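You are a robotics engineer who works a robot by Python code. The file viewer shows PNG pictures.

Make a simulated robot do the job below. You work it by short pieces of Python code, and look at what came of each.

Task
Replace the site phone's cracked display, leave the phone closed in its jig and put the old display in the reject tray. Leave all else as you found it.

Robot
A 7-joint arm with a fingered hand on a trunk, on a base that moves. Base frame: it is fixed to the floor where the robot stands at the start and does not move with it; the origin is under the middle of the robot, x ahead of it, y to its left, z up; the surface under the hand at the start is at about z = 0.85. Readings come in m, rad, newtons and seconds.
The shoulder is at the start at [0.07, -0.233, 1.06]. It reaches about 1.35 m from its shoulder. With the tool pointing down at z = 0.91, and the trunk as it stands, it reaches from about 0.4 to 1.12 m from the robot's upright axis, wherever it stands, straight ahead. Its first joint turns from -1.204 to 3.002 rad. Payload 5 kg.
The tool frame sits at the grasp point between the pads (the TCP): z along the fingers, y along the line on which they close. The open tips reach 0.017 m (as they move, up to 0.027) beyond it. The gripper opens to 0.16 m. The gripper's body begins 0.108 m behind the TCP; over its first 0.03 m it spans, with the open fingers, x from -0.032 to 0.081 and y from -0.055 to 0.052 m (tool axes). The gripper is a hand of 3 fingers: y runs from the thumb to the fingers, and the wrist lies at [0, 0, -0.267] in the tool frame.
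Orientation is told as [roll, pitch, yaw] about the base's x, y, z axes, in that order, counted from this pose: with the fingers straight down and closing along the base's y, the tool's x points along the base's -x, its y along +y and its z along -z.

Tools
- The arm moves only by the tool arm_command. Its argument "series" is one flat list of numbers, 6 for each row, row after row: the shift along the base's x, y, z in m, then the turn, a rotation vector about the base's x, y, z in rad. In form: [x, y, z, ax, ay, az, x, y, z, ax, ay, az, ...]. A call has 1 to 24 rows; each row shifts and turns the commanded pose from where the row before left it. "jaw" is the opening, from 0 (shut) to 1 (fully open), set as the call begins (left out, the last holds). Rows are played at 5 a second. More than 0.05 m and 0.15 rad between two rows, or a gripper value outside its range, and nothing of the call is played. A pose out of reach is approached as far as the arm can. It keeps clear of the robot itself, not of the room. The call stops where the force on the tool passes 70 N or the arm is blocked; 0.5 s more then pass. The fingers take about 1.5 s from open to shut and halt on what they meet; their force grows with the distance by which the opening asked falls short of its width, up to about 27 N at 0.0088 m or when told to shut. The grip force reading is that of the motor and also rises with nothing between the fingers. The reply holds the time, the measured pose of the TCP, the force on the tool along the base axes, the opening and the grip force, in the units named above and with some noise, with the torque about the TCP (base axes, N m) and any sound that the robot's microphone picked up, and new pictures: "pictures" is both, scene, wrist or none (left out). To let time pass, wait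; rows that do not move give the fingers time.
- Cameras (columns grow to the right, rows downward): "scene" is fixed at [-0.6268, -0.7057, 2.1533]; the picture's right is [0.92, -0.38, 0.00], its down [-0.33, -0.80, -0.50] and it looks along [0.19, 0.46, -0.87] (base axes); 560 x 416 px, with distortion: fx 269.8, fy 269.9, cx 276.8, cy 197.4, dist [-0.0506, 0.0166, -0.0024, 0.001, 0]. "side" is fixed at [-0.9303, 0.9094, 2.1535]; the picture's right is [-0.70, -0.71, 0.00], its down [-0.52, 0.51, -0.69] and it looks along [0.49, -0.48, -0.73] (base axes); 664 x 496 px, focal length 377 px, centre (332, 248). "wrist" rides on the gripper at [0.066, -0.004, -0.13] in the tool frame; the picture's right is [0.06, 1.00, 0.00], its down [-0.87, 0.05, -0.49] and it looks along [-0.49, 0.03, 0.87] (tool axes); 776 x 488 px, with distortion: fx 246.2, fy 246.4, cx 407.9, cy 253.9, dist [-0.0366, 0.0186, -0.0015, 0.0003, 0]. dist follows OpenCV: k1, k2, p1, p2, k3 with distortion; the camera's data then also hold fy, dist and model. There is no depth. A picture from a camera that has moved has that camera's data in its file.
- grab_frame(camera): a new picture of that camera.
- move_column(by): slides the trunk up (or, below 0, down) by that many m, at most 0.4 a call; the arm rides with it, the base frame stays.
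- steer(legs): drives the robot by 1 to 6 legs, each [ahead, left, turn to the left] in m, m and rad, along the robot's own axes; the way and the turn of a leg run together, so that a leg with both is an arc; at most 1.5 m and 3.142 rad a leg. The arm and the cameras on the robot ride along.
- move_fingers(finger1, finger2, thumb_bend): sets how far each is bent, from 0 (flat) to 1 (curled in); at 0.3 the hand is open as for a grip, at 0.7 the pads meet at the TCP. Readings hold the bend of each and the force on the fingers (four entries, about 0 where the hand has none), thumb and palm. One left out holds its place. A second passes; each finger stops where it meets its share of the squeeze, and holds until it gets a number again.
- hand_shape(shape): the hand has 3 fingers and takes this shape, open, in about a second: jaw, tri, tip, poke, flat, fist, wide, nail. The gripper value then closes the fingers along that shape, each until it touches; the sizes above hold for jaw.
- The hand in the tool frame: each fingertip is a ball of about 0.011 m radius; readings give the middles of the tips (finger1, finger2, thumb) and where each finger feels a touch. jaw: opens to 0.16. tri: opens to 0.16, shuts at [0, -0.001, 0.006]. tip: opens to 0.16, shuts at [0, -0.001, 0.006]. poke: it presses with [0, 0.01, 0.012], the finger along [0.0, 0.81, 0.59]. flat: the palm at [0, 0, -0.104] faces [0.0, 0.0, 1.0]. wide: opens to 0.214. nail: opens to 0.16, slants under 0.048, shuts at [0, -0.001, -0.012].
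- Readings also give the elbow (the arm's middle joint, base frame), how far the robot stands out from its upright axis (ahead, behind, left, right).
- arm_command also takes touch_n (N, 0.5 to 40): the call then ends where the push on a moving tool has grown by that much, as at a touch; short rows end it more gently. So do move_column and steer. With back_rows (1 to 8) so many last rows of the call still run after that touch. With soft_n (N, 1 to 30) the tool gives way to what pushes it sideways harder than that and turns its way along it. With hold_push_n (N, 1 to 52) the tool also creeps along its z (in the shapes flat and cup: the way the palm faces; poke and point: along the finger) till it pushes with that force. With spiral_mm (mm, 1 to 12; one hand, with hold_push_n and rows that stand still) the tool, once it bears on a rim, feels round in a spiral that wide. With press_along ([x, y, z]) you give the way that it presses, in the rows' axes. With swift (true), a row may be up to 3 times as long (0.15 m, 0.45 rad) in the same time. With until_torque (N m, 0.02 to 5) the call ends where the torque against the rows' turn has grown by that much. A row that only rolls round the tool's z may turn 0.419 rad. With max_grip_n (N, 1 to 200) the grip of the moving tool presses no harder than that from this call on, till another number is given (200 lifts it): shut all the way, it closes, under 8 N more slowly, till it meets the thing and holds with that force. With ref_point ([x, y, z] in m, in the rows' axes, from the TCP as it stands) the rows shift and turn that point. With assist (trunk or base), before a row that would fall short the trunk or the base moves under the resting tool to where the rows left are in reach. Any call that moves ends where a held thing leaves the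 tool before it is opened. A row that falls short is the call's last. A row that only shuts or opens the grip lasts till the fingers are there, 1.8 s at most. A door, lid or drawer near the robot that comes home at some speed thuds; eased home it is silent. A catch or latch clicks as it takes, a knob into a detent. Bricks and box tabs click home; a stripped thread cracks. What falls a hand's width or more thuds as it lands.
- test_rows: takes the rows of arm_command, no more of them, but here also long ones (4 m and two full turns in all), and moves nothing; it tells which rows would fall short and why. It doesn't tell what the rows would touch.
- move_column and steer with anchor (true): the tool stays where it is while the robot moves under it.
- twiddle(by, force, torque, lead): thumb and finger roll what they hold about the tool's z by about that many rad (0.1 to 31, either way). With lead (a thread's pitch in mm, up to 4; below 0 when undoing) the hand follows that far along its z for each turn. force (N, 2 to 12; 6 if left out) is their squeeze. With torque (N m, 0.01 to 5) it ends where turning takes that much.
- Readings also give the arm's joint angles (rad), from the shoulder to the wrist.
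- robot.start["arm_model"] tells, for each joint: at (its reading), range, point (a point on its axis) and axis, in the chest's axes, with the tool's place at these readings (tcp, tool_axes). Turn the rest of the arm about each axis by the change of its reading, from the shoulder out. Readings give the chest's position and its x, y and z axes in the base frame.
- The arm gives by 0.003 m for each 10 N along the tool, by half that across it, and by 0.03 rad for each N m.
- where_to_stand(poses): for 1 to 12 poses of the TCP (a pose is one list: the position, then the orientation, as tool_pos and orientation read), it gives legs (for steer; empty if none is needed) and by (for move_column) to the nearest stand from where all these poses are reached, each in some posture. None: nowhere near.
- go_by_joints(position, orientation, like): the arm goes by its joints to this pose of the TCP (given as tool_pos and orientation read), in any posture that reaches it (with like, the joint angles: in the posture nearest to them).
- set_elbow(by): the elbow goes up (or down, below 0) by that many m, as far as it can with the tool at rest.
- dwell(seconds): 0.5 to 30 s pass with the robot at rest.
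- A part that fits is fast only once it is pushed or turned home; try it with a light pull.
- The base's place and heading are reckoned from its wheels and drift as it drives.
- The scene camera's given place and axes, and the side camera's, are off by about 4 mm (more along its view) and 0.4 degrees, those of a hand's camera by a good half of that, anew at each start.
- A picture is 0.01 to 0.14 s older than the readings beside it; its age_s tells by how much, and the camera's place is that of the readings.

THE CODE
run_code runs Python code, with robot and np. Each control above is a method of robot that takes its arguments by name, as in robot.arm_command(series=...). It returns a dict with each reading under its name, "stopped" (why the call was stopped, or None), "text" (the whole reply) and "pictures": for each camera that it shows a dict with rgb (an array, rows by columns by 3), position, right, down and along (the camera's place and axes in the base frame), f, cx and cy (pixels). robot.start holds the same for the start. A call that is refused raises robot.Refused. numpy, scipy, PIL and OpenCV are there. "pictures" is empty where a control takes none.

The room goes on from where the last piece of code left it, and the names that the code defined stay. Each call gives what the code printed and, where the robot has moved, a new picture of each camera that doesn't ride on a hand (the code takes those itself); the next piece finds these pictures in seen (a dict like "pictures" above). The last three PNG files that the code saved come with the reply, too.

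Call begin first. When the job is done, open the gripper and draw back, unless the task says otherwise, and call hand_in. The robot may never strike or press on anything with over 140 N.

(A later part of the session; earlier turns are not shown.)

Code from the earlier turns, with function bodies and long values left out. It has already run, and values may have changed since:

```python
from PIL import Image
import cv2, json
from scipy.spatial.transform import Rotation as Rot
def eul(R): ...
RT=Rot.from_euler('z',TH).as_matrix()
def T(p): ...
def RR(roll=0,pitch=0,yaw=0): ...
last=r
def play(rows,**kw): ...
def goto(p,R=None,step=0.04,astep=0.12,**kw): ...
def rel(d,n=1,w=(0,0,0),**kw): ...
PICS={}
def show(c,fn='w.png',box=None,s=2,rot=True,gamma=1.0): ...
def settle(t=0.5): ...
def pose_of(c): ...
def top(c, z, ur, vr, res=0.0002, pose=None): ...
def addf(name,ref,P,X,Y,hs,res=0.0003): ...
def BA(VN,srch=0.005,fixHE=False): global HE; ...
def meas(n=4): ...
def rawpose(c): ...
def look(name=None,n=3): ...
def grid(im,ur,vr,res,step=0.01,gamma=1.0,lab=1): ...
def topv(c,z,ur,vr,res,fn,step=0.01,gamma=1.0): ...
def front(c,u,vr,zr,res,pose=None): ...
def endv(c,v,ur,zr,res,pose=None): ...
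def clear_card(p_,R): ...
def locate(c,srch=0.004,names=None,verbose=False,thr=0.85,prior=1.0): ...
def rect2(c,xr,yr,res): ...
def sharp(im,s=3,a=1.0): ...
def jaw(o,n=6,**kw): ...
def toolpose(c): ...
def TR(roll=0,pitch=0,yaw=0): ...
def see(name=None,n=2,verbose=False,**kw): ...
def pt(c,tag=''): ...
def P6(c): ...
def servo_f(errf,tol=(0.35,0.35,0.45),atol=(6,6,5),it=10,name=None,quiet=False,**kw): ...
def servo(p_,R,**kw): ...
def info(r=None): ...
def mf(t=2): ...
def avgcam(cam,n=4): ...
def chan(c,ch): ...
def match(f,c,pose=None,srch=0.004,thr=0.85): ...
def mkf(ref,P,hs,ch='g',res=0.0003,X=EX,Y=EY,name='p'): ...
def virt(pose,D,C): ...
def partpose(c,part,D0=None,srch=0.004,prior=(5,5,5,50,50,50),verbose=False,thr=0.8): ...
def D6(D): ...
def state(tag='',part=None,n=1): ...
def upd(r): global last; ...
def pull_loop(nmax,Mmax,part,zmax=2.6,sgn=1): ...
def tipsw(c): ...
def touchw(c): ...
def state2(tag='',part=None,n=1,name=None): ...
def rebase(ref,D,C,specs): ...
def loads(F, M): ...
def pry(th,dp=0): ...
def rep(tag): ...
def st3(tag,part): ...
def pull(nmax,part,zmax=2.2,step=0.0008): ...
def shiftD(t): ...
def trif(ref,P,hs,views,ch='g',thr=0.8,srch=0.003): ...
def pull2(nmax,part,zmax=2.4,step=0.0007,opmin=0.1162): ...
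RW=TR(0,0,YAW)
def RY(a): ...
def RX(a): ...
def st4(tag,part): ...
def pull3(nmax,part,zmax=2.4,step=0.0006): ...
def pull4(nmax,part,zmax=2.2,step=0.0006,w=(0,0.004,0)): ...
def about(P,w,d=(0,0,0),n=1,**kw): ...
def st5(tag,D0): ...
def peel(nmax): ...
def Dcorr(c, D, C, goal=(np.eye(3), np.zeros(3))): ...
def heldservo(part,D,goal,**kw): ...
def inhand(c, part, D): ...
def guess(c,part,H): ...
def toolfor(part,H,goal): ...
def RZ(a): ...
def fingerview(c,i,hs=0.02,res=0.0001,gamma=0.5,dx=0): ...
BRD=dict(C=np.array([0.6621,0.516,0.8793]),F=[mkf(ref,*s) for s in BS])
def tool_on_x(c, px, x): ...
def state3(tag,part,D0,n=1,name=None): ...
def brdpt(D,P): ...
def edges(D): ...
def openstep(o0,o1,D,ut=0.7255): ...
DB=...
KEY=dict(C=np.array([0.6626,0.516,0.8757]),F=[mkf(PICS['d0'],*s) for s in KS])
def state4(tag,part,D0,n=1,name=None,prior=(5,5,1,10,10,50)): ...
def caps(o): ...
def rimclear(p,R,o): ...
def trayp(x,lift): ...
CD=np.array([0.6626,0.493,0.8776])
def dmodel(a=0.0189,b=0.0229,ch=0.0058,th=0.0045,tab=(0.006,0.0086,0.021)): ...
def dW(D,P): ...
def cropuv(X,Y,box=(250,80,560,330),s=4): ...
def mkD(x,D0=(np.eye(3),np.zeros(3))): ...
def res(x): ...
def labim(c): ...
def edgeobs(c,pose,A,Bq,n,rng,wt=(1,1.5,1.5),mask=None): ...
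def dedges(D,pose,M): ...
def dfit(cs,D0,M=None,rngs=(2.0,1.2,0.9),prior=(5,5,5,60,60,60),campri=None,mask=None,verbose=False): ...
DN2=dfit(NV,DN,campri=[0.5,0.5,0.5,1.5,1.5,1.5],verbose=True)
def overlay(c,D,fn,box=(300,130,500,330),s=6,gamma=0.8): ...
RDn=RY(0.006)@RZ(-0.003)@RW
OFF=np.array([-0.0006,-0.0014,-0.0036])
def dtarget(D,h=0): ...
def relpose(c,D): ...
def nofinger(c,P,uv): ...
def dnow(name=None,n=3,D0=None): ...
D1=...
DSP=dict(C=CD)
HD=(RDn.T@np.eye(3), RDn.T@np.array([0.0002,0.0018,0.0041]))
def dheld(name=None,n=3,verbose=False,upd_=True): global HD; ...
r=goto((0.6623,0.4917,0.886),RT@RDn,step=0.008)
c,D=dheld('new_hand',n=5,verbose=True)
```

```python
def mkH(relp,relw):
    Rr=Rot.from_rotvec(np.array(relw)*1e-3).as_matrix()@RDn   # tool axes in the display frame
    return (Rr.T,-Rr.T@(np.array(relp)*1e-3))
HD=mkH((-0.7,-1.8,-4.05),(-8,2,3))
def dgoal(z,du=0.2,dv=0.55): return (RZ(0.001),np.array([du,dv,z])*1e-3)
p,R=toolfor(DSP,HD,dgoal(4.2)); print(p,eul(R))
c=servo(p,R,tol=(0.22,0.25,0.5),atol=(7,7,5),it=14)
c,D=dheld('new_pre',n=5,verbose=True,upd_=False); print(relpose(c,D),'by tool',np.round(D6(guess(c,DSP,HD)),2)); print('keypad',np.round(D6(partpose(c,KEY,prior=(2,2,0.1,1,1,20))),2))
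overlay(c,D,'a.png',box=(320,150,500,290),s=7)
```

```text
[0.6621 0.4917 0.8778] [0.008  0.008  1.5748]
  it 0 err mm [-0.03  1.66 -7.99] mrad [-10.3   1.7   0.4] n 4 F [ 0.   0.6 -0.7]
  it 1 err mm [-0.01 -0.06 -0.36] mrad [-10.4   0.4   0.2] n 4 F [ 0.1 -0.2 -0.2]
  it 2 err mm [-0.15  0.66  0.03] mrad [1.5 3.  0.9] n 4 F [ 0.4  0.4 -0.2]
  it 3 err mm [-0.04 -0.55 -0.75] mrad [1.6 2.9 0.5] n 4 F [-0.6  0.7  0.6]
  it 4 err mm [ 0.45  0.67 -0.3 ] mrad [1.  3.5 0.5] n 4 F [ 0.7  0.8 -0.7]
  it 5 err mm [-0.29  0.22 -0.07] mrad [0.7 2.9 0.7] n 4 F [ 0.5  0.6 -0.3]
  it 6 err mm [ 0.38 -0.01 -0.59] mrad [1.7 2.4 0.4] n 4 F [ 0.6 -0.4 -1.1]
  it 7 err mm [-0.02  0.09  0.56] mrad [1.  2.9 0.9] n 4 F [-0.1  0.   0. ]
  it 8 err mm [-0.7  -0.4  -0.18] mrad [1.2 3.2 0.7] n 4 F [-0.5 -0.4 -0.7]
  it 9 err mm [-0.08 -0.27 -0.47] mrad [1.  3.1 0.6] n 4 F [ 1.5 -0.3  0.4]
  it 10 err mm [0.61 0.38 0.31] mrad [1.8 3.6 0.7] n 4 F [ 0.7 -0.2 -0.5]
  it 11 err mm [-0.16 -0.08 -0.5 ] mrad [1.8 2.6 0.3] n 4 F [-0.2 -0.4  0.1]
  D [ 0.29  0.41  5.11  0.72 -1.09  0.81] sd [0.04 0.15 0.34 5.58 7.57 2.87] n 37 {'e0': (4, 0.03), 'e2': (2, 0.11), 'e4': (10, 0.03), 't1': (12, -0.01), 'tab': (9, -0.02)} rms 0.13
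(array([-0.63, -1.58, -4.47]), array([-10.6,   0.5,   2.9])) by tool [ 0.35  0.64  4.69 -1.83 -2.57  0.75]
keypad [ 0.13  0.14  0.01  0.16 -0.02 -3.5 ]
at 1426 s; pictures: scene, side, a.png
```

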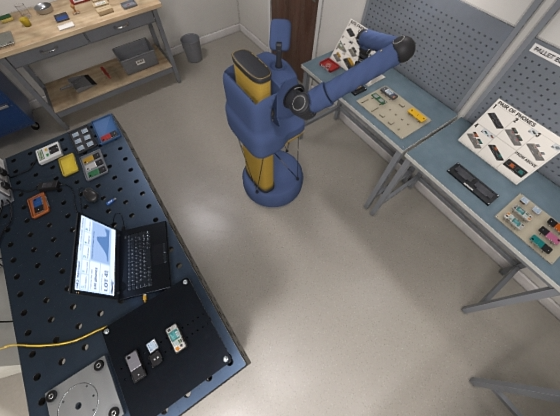

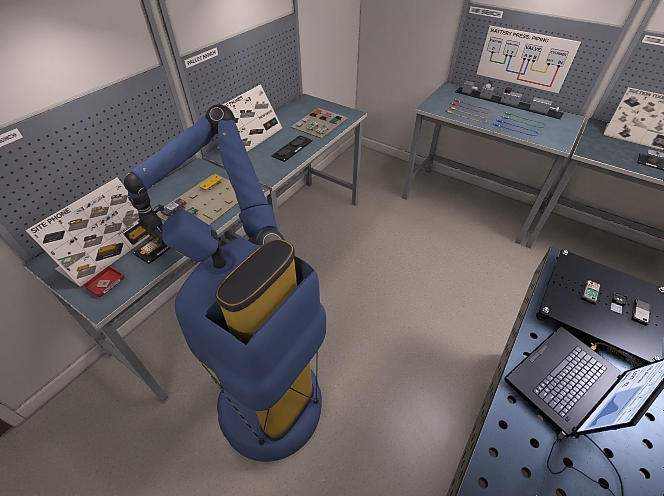

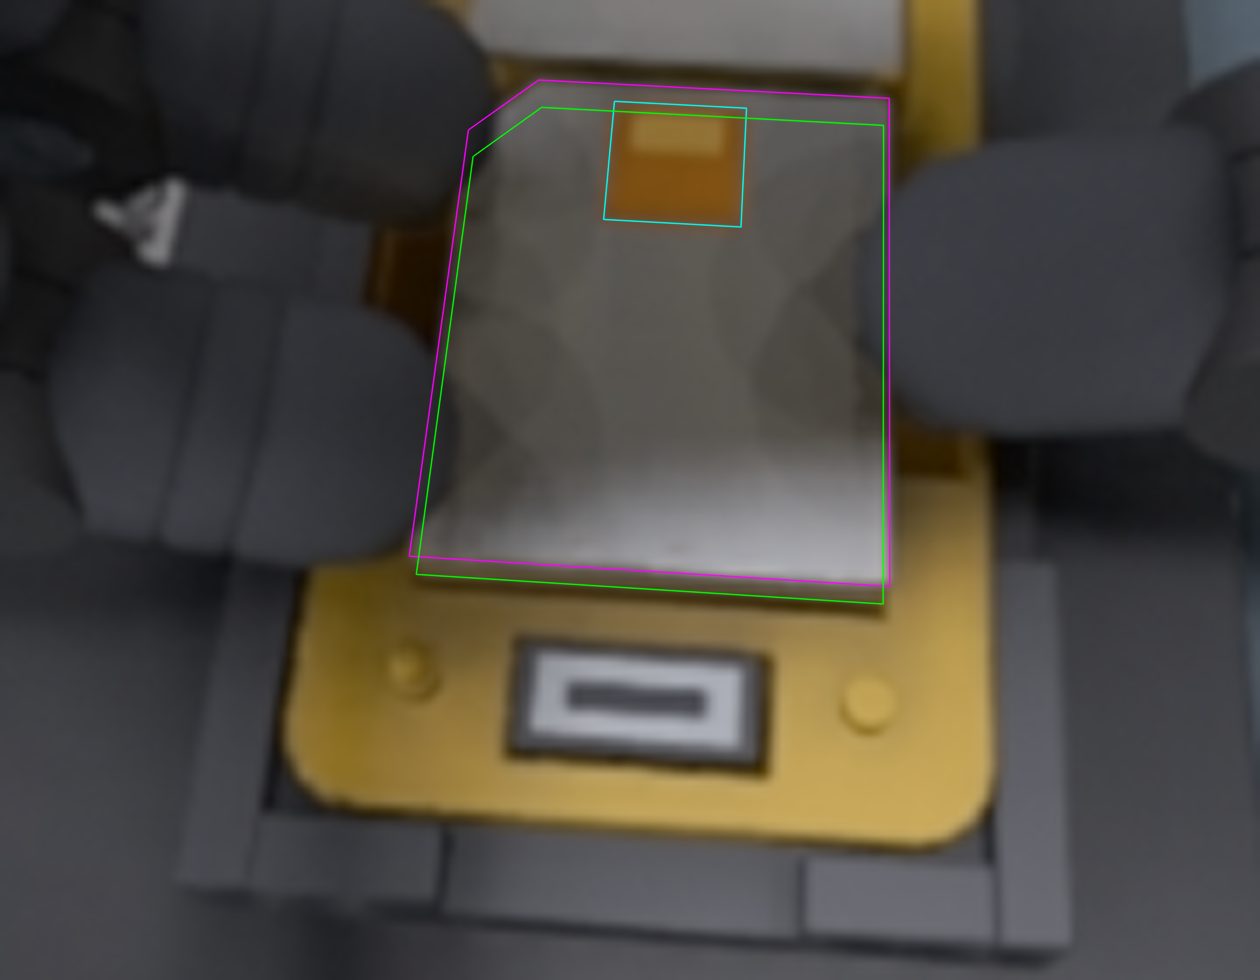

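```python
F0=mf(2); print(F0)
for i in range(16):
    F=mf(0.7)-F0; c,D=dheld(n=2,upd_=False); g=D6(guess(c,DSP,HD)); print(i,'F',np.round(F,1),'tool-based',np.round(g,2),'fit',np.round(D6(D),1),last['finger forces'][:2],last['finger forces'][4])
    e=np.array([0.2-g[0],0.55-g[1]])*1e-3
    if F[2]>0.8 and g[2]<1.2: break
    if F[2]>0.8: rel((e[0]*0.8,e[1]*0.8,0.0005 if F[2]>1.5 else 0.0001),1)
    else:
        off=np.abs(e).max()>0.00035 and 2.3<g[2]<3.6
        rel((e[0]*0.6,e[1]*0.6,0 if off else -0.0007),1)
overlay(c,D,'a.png',box=(320,150,500,290),s=7)
```

```text
[ 0.0999 -0.0611  0.02  ]
0 F [-0.  -0.2 -0.5] tool-based [ 0.34  0.63  4.69 -1.86 -2.56  0.78] fit [ 0.3  0.4  5.2 -0.5 -1.6  0.9] [2.1, 1.7] 3.6
1 F [-0.2  0.2 -0.2] tool-based [ 0.47  0.26  4.38 -1.77 -2.62  0.88] fit [0.4 0.  4.8 0.7 0.  1.8] [2.1, 1.5] 3.6
2 F [-0.3 -0.  -0.2] tool-based [-0.35  0.49  2.76 -1.34 -3.34  0.41] fit [-0.4  0.2  3.2  0.9 -2.7  0.5] [2.1, 1.6] 3.7
3 F [-0.1  0.3  0.1] tool-based [-0.35  0.5   2.75 -1.36 -3.33  0.47] fit [-0.4  0.3  3.2  2.6 -3.6  1.5] [2.2, 1.6] 3.8
4 F [-0.8 -0.1 -0. ] tool-based [ 0.38  0.9   2.61 -1.47 -3.23  0.22] fit [ 0.3  0.7  3.   0.5 -1.8  0.5] [2.2, 1.6] 3.7
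5 F [ 0.   0.2 -0.2] tool-based [ 0.36  0.91  2.61 -1.45 -3.21  0.21] fit [ 0.3  0.7  2.9  1.1 -3.1  0.9] [2.2, 1.6] 3.6
6 F [-0.3 -0.2 -0.2] tool-based [ 0.38  0.9   2.62 -1.46 -3.23  0.18] fit [ 0.3  0.6  3.1 -0.3 -3.   0.3] [2.1, 1.7] 3.6
7 F [ 0.   0.4 -0.2] tool-based [ 0.53  0.54  2.34 -1.26 -3.3   0.04] fit [ 0.5  0.3  2.8  3.6 -2.9  0.4] [2.2, 1.6] 3.6
8 F [-0.1 -0.3 -0.2] tool-based [-0.73 -0.01  1.83 -1.21 -3.    0.43] fit [-0.8 -0.3  2.3  4.3 -4.5 -0.6] [2.2, 1.6] 3.6
9 F [ 0. -0.  0.] tool-based [ 0.23  0.71  1.15 -1.29 -3.15  0.61] fit [ 0.2  0.4  1.7  2.2 -1.8  0.9] [2.2, 1.5] 3.6
10 F [-0.6 -0.2 -0.3] tool-based [ 0.27  0.38  0.83 -1.32 -3.11  0.25] fit [ 0.4  0.   1.7 12.6  2.9 -4.7] [3.6, 1.5] 4.3
11 F [ 0.4 -0.4  2.2] tool-based [-0.26  0.56  0.35 -1.18 -4.64  0.65] fit [-0.1  0.3  1.2  8.5  2.8 -2.4] [3.4, 0.7] 6.3
at 1447 s; pictures: scene, side, a.png
```

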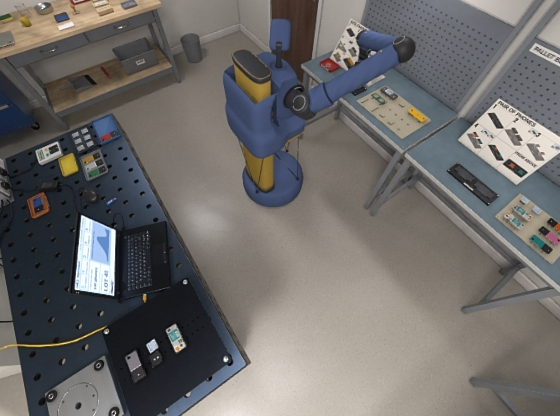

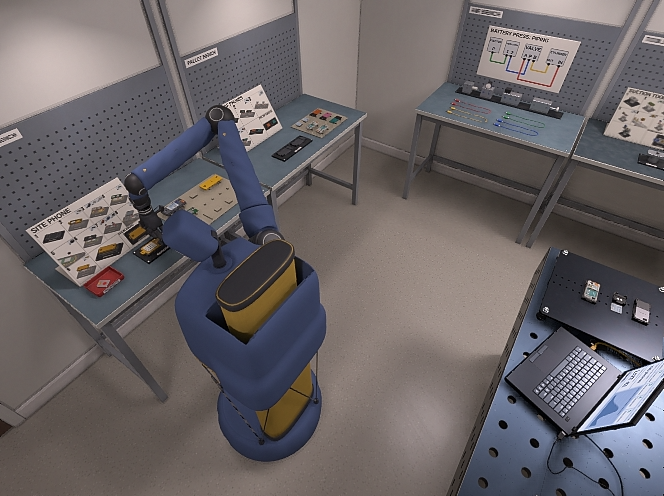

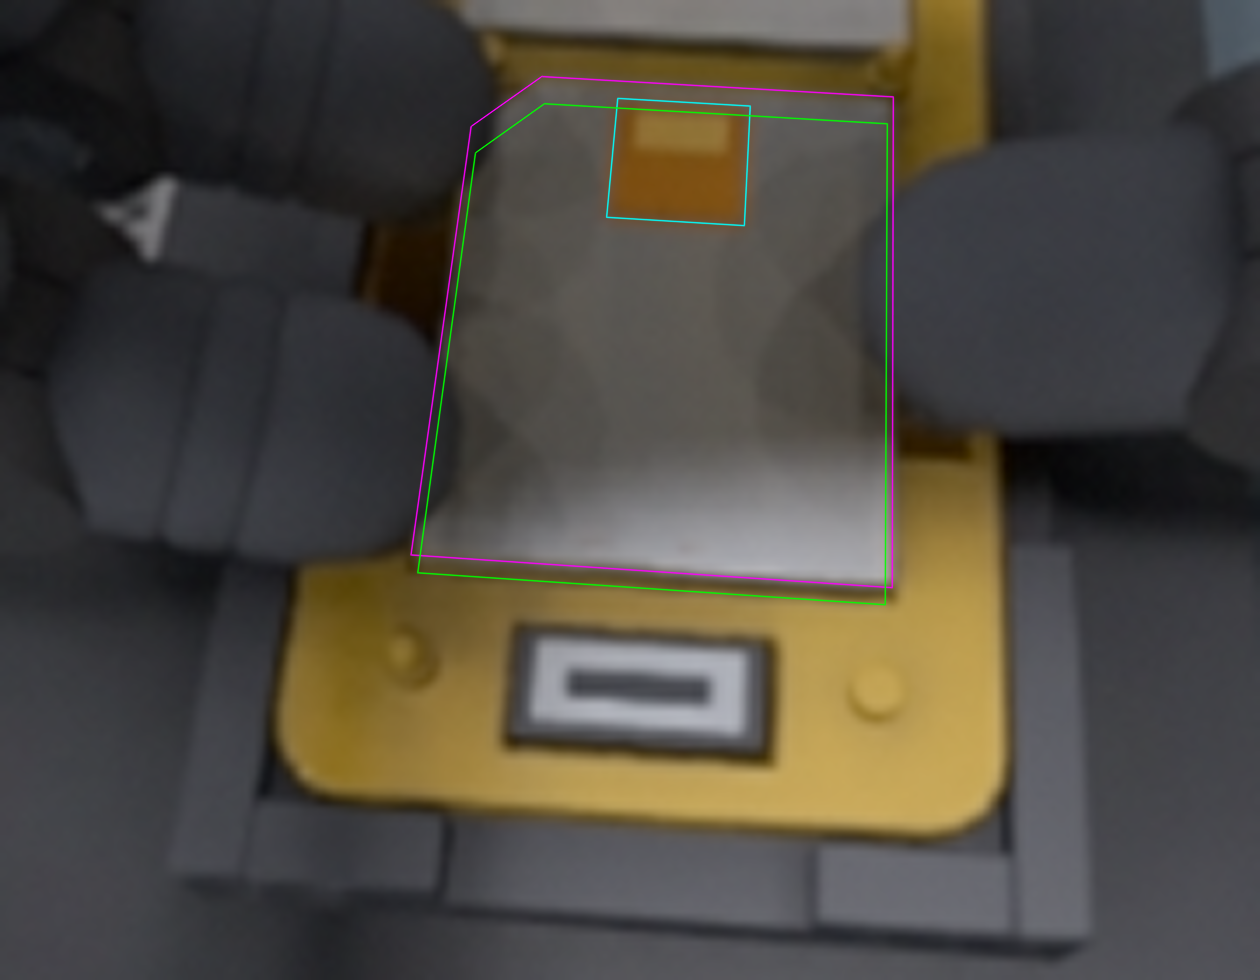

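```python
jaw(0.036,6); print(mf(0.6),last['finger forces'])
rel((0,0,0.004),3); rel((0,0,0.03),4)
jaw(0.075,6)
SV=[]
for k,(p,R) in enumerate([((0.6626,0.492,0.915),RT@RW),((0.6626,0.56,0.93),RT@RW),((0.66,0.495,0.925),RR(0,0,0.8)),((0.69,0.493,0.92),RR(0,0,0)),((0.6602,0.495,0.9253),RR(0,-0.75,0))]):
    r=goto(p,R); assert not r['stopped']; SV.append(see('s%d'%k,n=5))
goto((0.68,0.505,0.935),RR(0,0,0))
Ds=dfit(SV,(np.eye(3),np.array([0,0.0004,0])),rngs=(1.3,0.9),verbose=True)
trif(PICS['s1'],(0.6626,0.5084,0.8776),0.0075,SV,ch='y',thr=0.85,srch=0.002)
for P in [(0.6734,0.534,0.8776),(0.6517,0.5643,0.8776)]: trif(PICS['s1'],P,0.0036,SV,thr=0.85,srch=0.002)
trif(PICS['s1'],(0.6627,0.4617,0.877),0.004,SV,thr=0.8,srch=0.002)
topv(PICS['s1'],0.8776,(0.62,0.71),(0.44,0.60),0.00012,'a.png',gamma=0.8)
ims=[front(PICS[k],0.6437,(0.455,0.53),(0.866,0.886),0.00006) for k in ('d4','s4')]; Image.fromarray(np.clip(255*(np.clip(np.vstack(ims),0,255)/255)**0.7,0,255).astype(np.uint8)).save('b.png')
show(PICS['s4'],'c.png',box=(280,100,560,260),s=5,gamma=0.8)
```

```text
[-0.172   0.2083  1.63  ] [0.1, 0.0, 0.1, 0.0, 1.5, 0.0]
  D [-0.54  0.46  0.22 -4.96 -1.79  3.83] sd [0.02 0.03 0.06 3.92 3.73 1.53] n 240 {'e0': (75, 0.01), 'e1': (35, 0.07), 'e2': (26, -0.03), 'e3': (7, -0.31), 'e4': (50, 0.11), 't3': (2, 0.42), 'tab': (45, -0.08)} rms 0.3
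[662.56 508.22 877.71] [0.28 0.14 0.05 0.2  0.08]
[673.47 533.89 877.69] [0.16 0.22 0.14 0.12 0.13]
[651.8  564.09 877.63] [0.26 0.14 0.25 0.05]
[662.43 461.62 877.31] [0.52 0.2  0.34 0.28 0.09]
at 1465 s; pictures: scene, side, a.png, b.png, c.png
```

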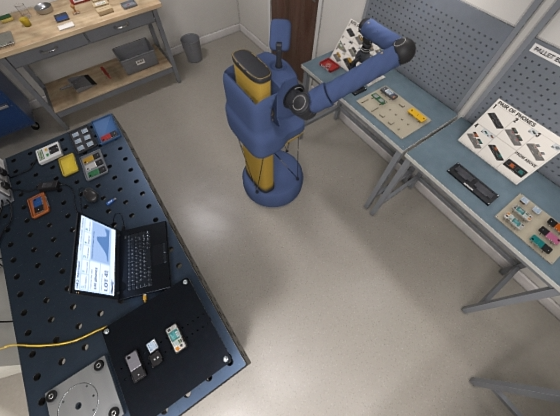

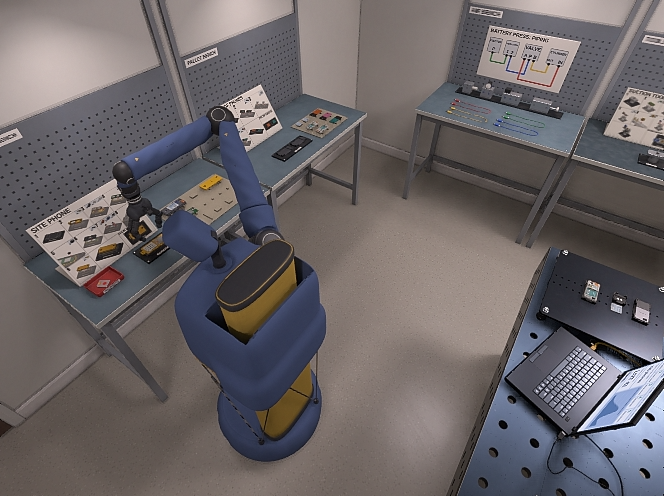

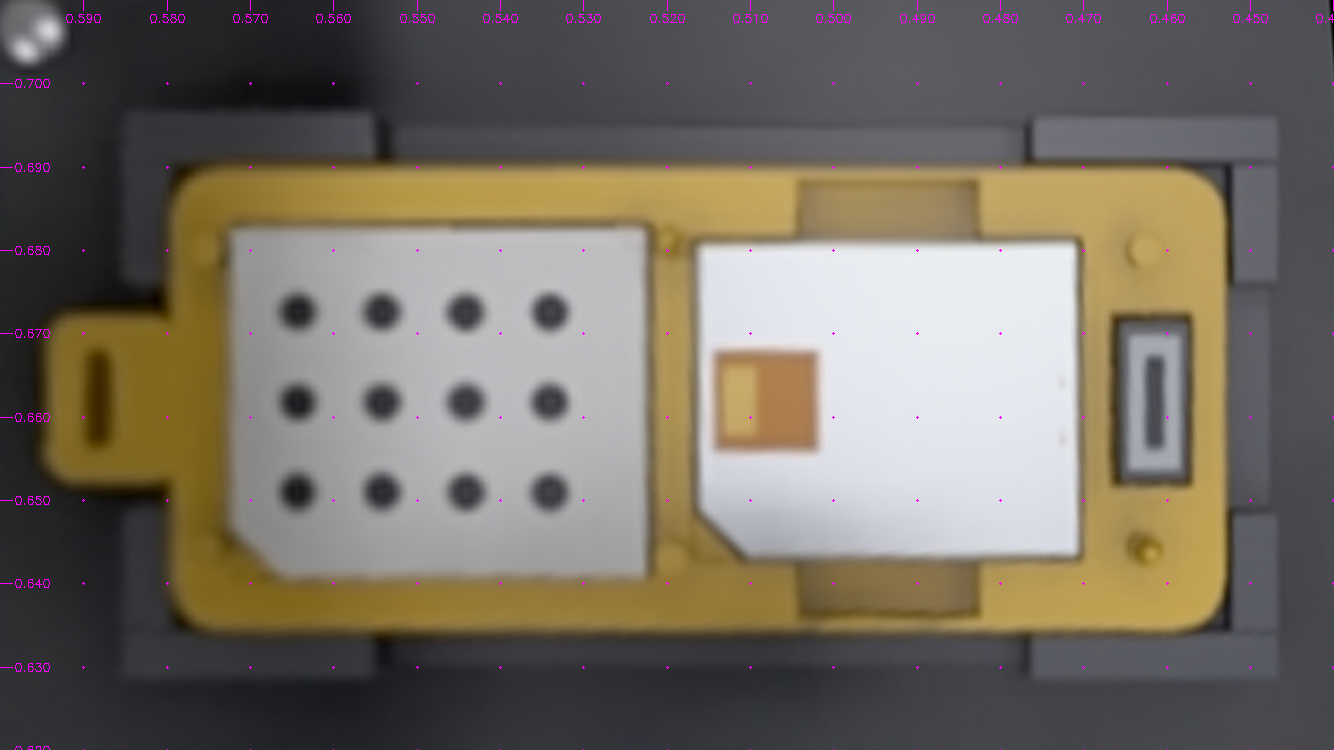

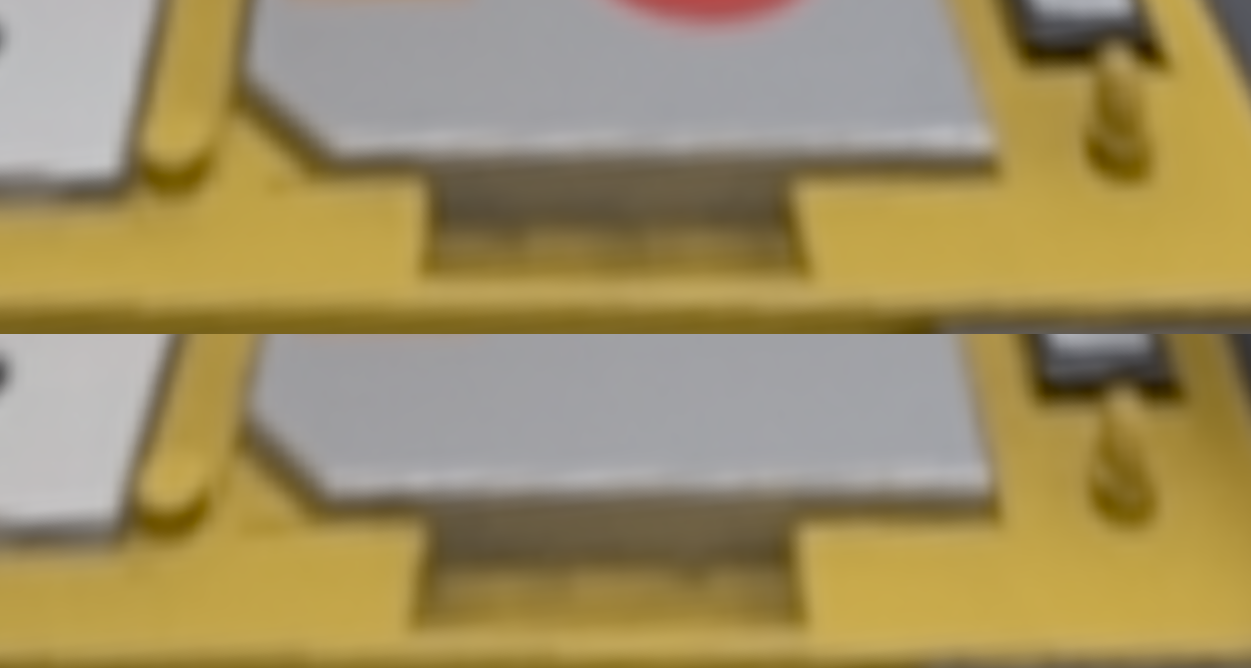

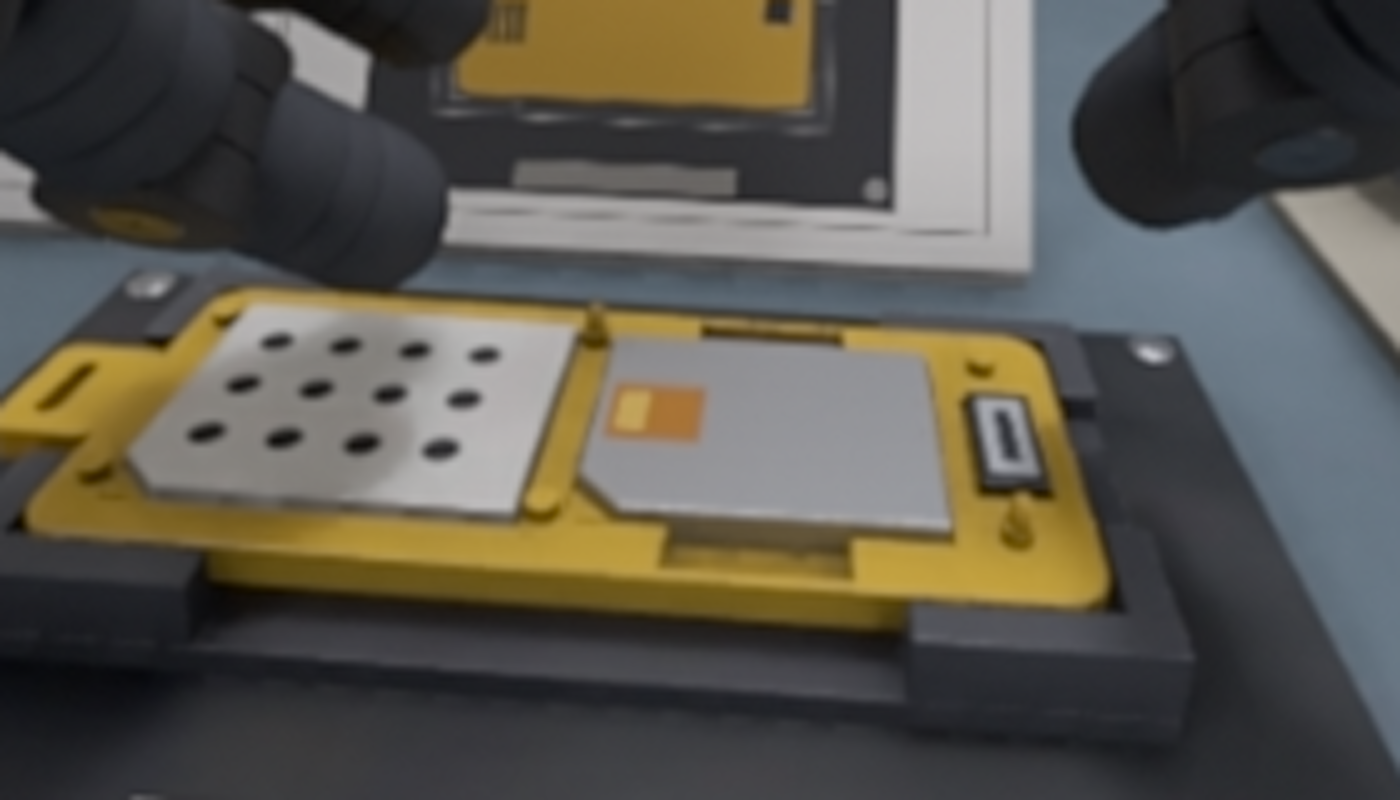

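```python
print('keypad now',[np.round(D6(partpose(c,KEY,prior=(2,2,0.1,1,1,20))),2).tolist() for c in SV[:4]])
def crop(c,P,hs=0.005,res=0.00004,pose=None,g=0.8):
    im=top(c,P[2],(P[0]-hs,P[0]+hs),(P[1]-hs,P[1]+hs),res,pose=pose)[:250,:250]; im=np.clip(im,0,255); im=(im-im.min())/(im.max()-im.min()+1e-6); im=(255*im**g).astype(np.uint8).copy()
    for k in range(-4,5):
        for j in range(-4,5): cv2.circle(im,(125+k*25,125+j*25),1 if (k or j) else 3,(255,0,255),-1)
    return im
pinN=np.array([0.6440,0.4626]); pinF=np.array([0.6804,0.5196])
rows=[np.hstack([crop(c,(*P,z)) for c in SV]) for P in (pinN,pinF) for z in (0.8777,0.8818)]
Image.fromarray(np.vstack(rows)).save('a.png')
hN=np.array([0.6445,0.4622]); hF=np.array([0.6808,0.5195])
cr=PICS['brd_rest']; ch_=PICS['brd_hand']; Dh=partpose(ch_,BRD,(RZ(-0.0115),np.array([0.0023,0,0.0288])))
vr=virt(pose_of(cr),DB,BRD['C']); vh=virt(pose_of(ch_),Dh,BRD['C'])
Image.fromarray(np.hstack([crop(cr,(*hN,0.8793),pose=vr),crop(cr,(*hF,0.8793),pose=vr),crop(ch_,(*hN,0.8793),pose=vh),crop(PICS['b4'],(*hN,0.8793)),crop(PICS['b4'],(*hF,0.8793))])).save('b.png')
```

```text
keypad now [[-0.93, -0.13, -0.02, -0.09, -0.11, -4.12], [-0.72, -0.0, 0.02, 0.11, 0.03, 0.92], [-0.59, 0.03, 0.03, 0.03, 0.08, 0.84], [-0.66, -0.1, -0.02, -0.12, 0.09, -0.47]]
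at 1465 s; pictures: a.png, b.png
```

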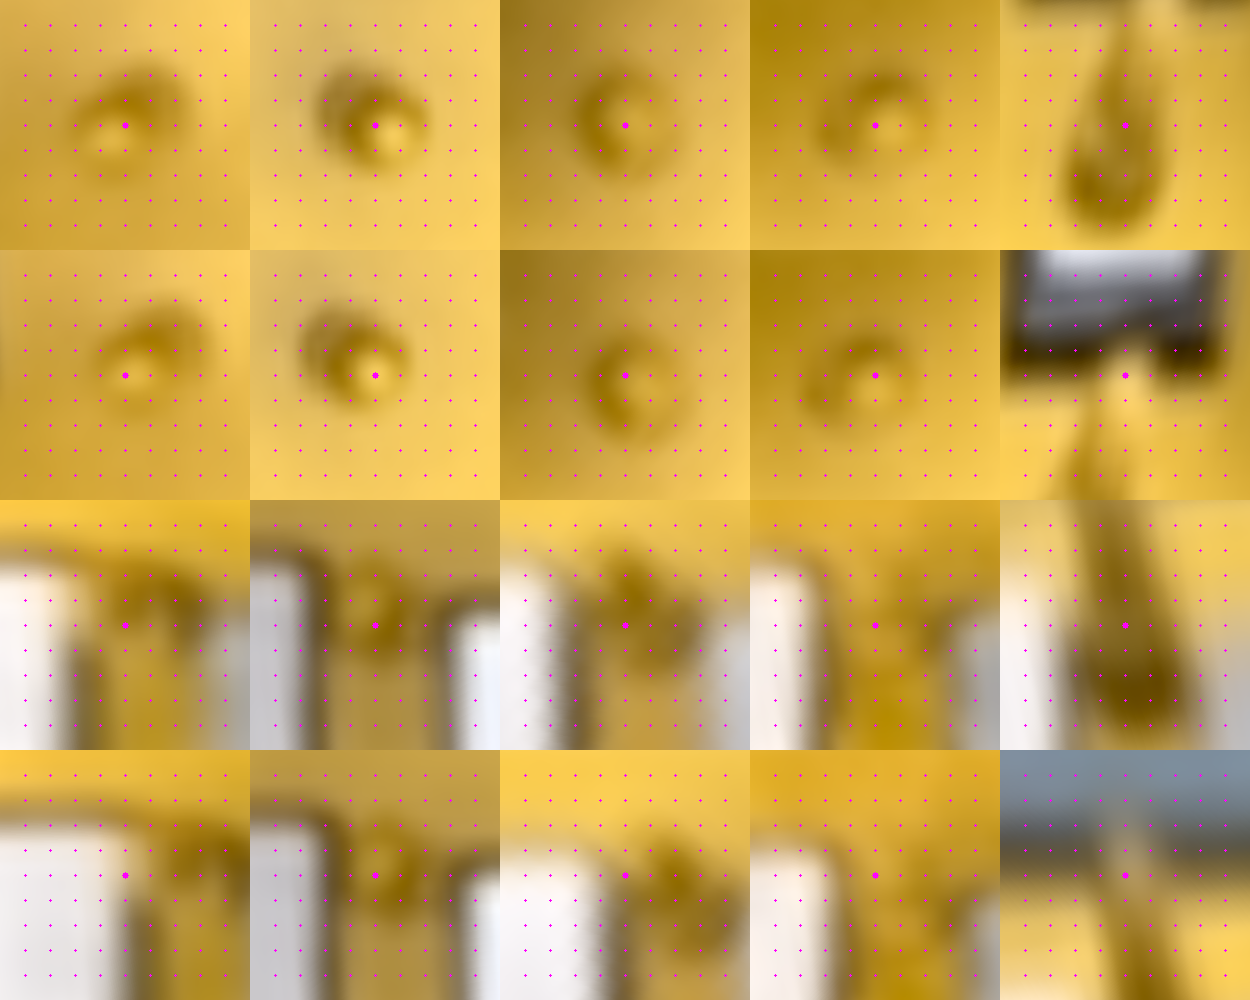

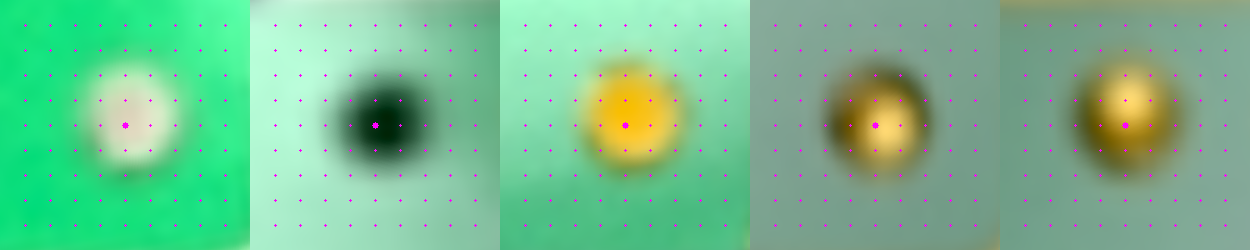

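```python
GB=(RZ(-0.0125),np.array([-0.0002,0.0003,0]))
RBn=RZ(0.0125)@TR(0.002,0,1.5745)     # tool axes in the board's model frame
OB=np.array([-0.0004,-0.006,-0.0052])
def btarget(D,h=0):
    Dz=(RZ(D6(D)[5]*1e-3),D[1]); return BRD['C']+D[1]+Dz[0]@OB+[0,0,h], Dz[0]@RBn
jaw(0.048,6)
goto((0.67,0.47,0.94),RT@RW); p,R=btarget(DB,0.05); goto(p,RT@R); p,R=btarget(DB,0.008); goto(p,RT@R,step=0.01)
def brel(name=None,n=2):
    global DBn
    c=see(name,n=n); D=partpose(c,BRD,DB,srch=0.004); DBn=D; Rt,p_=toolpose(c); p,R=btarget(D); e=p-p_; w=Rot.from_matrix(R@Rt.T).as_rotvec()
    print('board',np.round(D6(D),1),'err',np.round(e*1e3,2),np.round(w*1e3,1),last['finger forces']); return c,e,w
c,e,w=brel(); rel(e*[1,1,0.85],5,w*0.8)
for i in range(8):
    c,e,w=brel()
    if (np.abs(e)<[0.0005,0.0008,0.00035]).all() and (np.abs(w)<0.008).all(): break
    rel(e*0.65,1,w*0.5*(np.abs(w)>0.006))
show(c,'a.png',box=(250,100,560,400),s=4,gamma=0.7)
```

```text
board [  44.5 -223.9  -11.4   -0.     1.5  -55.9] err [-0.37 -0.87 -7.47] [1.6 2.9 3.1] [0.0, 0.0, 0.0, 0.0, 0.0, 0.0]
board [  44.6 -224.   -11.2   -0.4    1.   -55.1] err [-0.54  0.44 -1.67] [2.6 2.6 3.3] [0.1, 0.0, 0.1, 0.0, 0.0, 0.0]
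board [  44.4 -223.8  -11.6    4.     3.4  -57. ] err [ 0.18  0.28 -0.29] [1.8 1.8 2.6] [0.0, 0.0, 0.0, 0.0, 0.0, 0.0]
at 1477 s; pictures: scene, side, a.png
```

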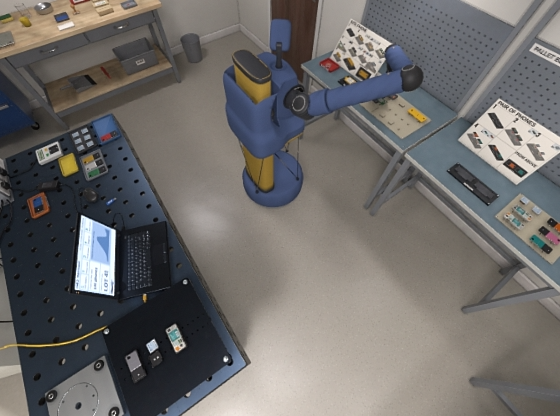

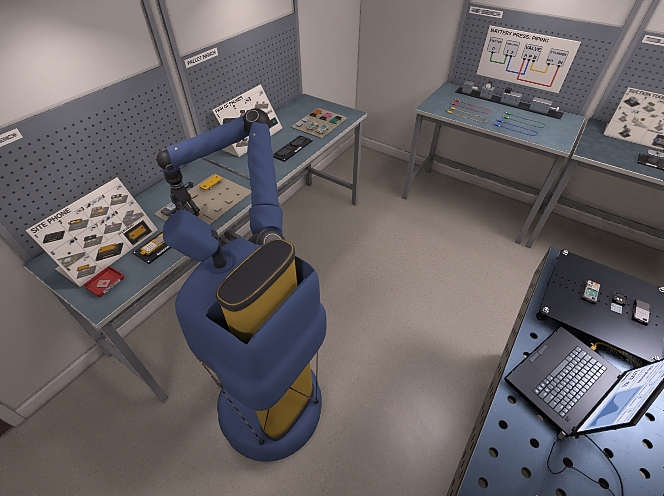

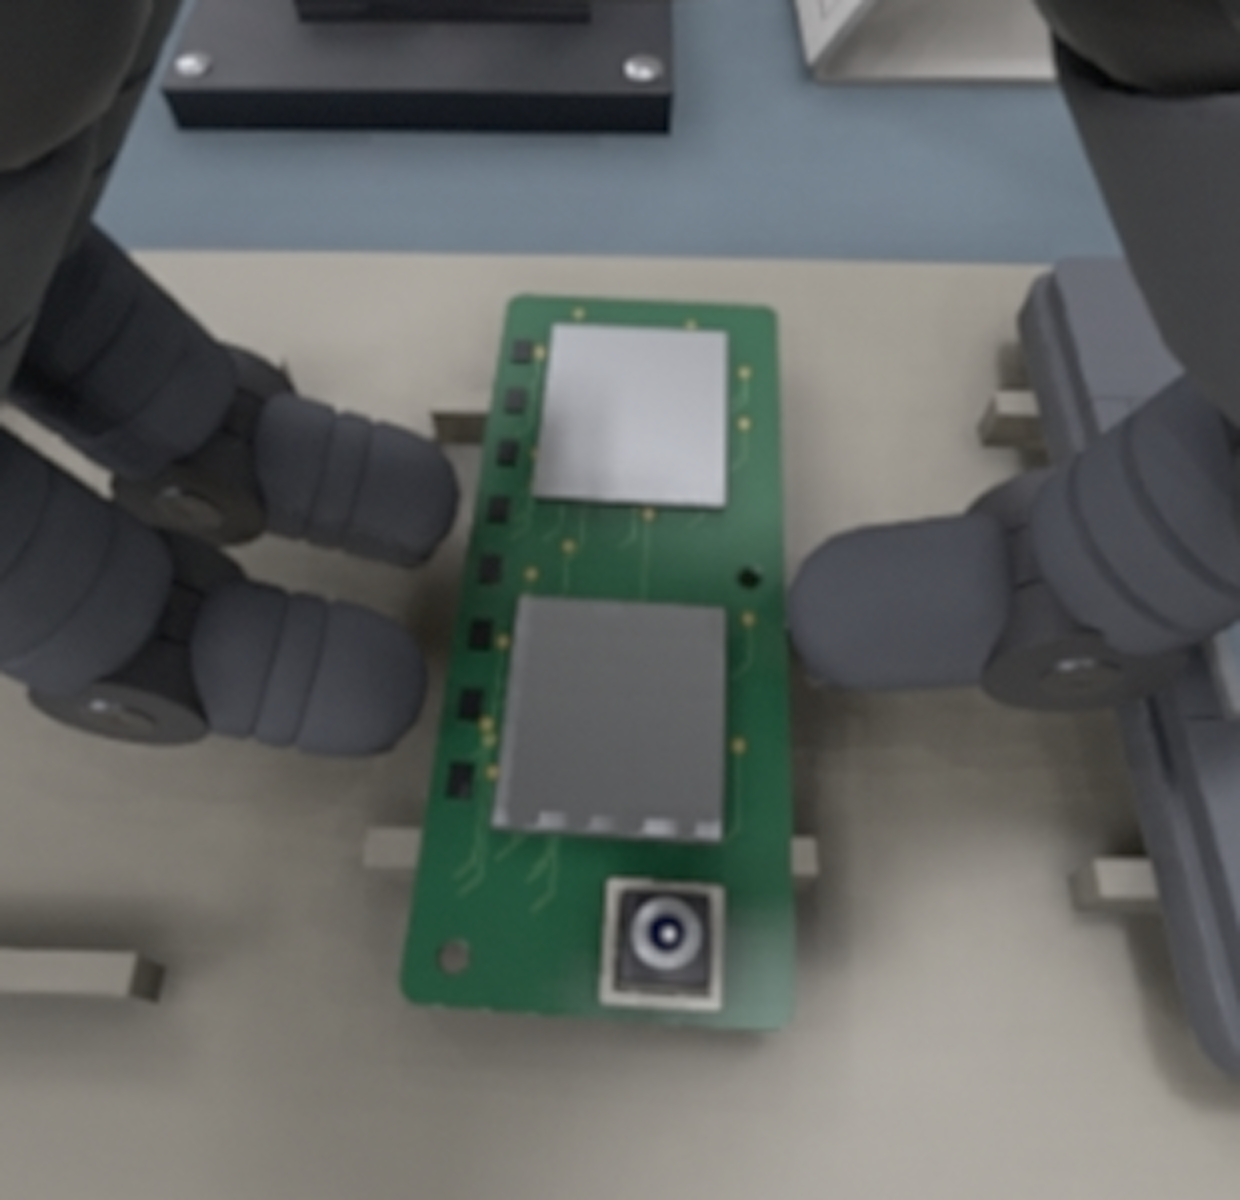

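```python
rel((0,0,-0.0006),1); c,e,w=brel()
jaw(0.042,4); F,c,D=state3('o42',BRD,DBn); edges(D)
play([[0]*6]*6,jaw=0.0,max_grip_n=5); F,c,D=state3('shut',BRD,D); edges(D)
for i in range(3):
    r=rel((0,0,0.0013),1); F,c,D=state3('up%d'%i,BRD,(D[0],D[1]+[0,0,0.001]),n=2); edges(D); print('      inhand',np.round(inhand(c,BRD,D)[1]*1e3,2))
show(c,'a.png',box=(250,100,560,400),s=4,gamma=0.7)
```

```text
board [  44.4 -223.7  -11.6    4.1    2.7  -57. ] err [ 0.16  0.32 -0.31] [1.8 1.8 2.5] [0.1, 0.0, 0.1, 0.0, 0.0, 0.0]
o42 F [ 0.2 -0.   0.1] tool [705.6 286.  862.9] [0.    0.002 1.528] part [  43.8 -223.7  -11.5    1.9    4.6  -57.5] ff [0.0, 0.0, 0.3] open 0.0421 
      tips [[672.9, 272.7, 875.4], [675.3, 302.5, 876.1], [739.0, 285.0, 877.4]] touch []
      near [680.5 271.7 867.9] [681.9 301.6 867.9] far [729.9 284.9 867.7]
shut F [0.4 0.5 2.1] tool [705.7 285.9 863.7] [-0.001  0.002  1.528] part [  43.5 -223.9  -11.3    1.1    3.6  -57.9] ff [2.7, 2.5, 6.4] open 0.039 
      tips [[675.6, 272.3, 876.2], [676.3, 301.5, 876.4], [736.4, 284.5, 877.4]] touch [[680.5, 270.1, 867.6], [681.4, 300.8, 867.2], [729.4, 284.0, 867.3]]
      near [680.2 271.6 868. ] [681.6 301.5 868.1] far [729.6 284.7 867.9]
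up0 F [0.  0.5 2.2] tool [705.7 285.9 863.7] [-0.001  0.002  1.528] part [  43.5 -223.9  -11.3    1.     4.1  -57.9] ff [2.9, 2.5, 6.5] open 0.039 
      tips [[675.6, 272.3, 876.2], [676.3, 301.5, 876.4], [736.4, 284.5, 877.4]] touch [[679.0, 269.9, 868.4], [681.2, 300.9, 867.2], [729.8, 284.8, 867.1]]
      near [680.2 271.5 868.1] [681.6 301.5 868.1] far [729.6 284.7 867.9]
      inhand [-6.21  0.35 -4.34]
up1 F [ 0.   0.4 -0.3] tool [705.9 286.3 865.1] [0.    0.002 1.528] part [  43.7 -223.5  -10.1    1.     5.7  -57.5] ff [2.7, 2.9, 6.4] open 0.0389 
      tips [[675.7, 272.7, 877.6], [676.5, 301.9, 877.8], [736.5, 284.9, 878.7]] touch [[679.7, 271.0, 869.6], [681.8, 301.5, 869.1], [729.7, 285.9, 869.2]]
      near [680.3 272.  869.3] [681.8 301.9 869.4] far [729.8 285.1 869.1]
      inhand [-6.22  0.36 -4.17]
up2 F [-0.  -0.2 -0.1] tool [706.2 287.1 866.3] [-0.001  0.001  1.527] part [  44.1 -222.6   -8.8    1.7    5.3  -58.4] ff [2.7, 2.9, 6.4] open 0.0389 
      tips [[676.1, 273.6, 878.8], [676.9, 302.7, 879.1], [736.9, 285.7, 880.0]] touch [[680.6, 271.5, 870.1], [682.4, 302.3, 870.3], [729.6, 285.7, 870.2]]
      near [680.7 272.8 870.6] [682.2 302.8 870.6] far [730.2 286.  870.3]
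      inhand [-6.22  0.35 -4.19]
at 1488 s; pictures: scene, side, a.png
```

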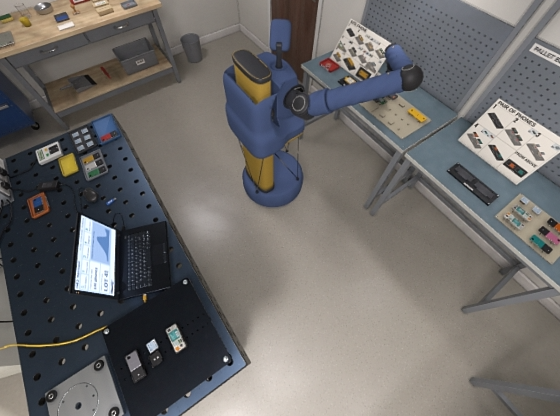

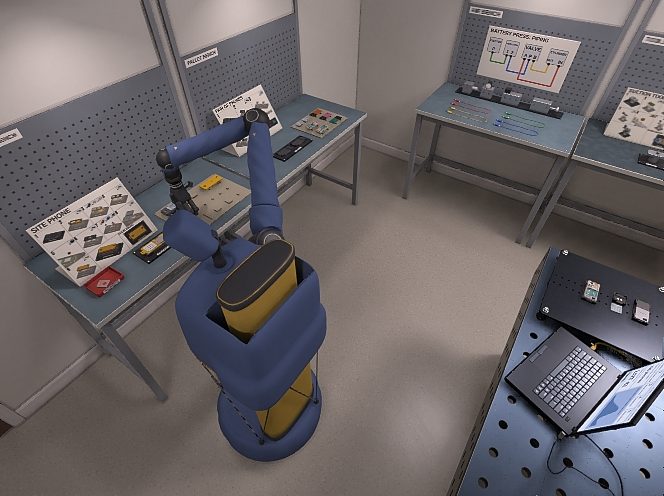

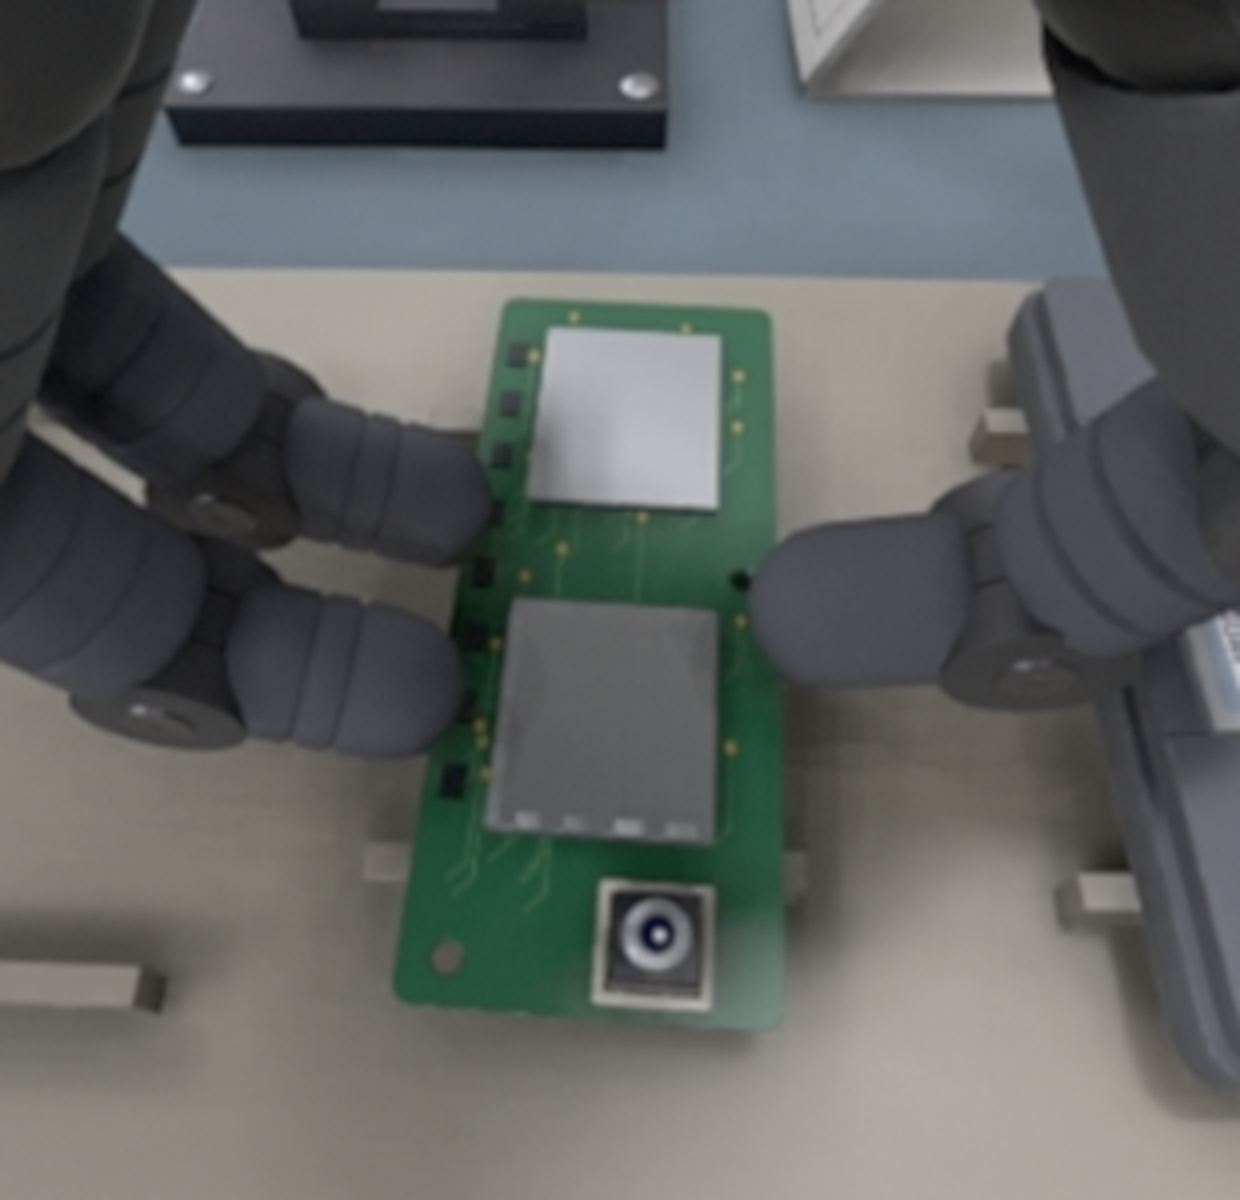

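```python
settle(5); rel((0,0,0.002),1); rel((0,0,-0.002),1)
F,c,D=state3('wait',BRD,D,n=2); HB2=inhand(c,BRD,D); print(np.round(HB2[1]*1e3,2),np.round(Rot.from_matrix(RBn@HB2[0]).as_rotvec()*1e3,1))
if abs(HB2[1][2]+0.0042)<0.0004 and last['opening']>0.0375:
    rel((0,0,0.030),10)
    p,R=toolfor(BRD,HB2,(GB[0],GB[1]+[0,0,0.024])); r=goto(p,RT@R,step=0.012); print(r['stopped'],last['opening'])
    p,R=toolfor(BRD,HB2,(GB[0],GB[1]+[0,0,0.009])); r=goto(p,RT@R,step=0.004)
    c=see(n=3); D=partpose(c,BRD,guess(c,BRD,HB2),verbose=True); HB2=inhand(c,BRD,D); print(np.round(HB2[1]*1e3,2),c['nloc'],last['opening'])
    show(c,'a.png',box=(250,100,560,400),s=4,gamma=0.7)
```

```text
wait F [ 0.3 -0.2 -0.5] tool [706.3 286.5 866.3] [-0.001  0.001  1.527] part [  44.9 -223.3   -9.3   -0.4    2.6  -60. ] ff [3.2, 3.3, 7.3] open 0.0367 
      tips [[676.5, 273.1, 878.5], [678.4, 302.9, 879.0], [736.0, 285.4, 880.7]] touch [[682.1, 275.6, 868.7], [683.2, 303.3, 869.5], [730.7, 284.7, 869.0]]
[-6.24 -0.38 -3.73] [ 0.8  5.3 -0.5]
at 1495 s; pictures: scene, side
```

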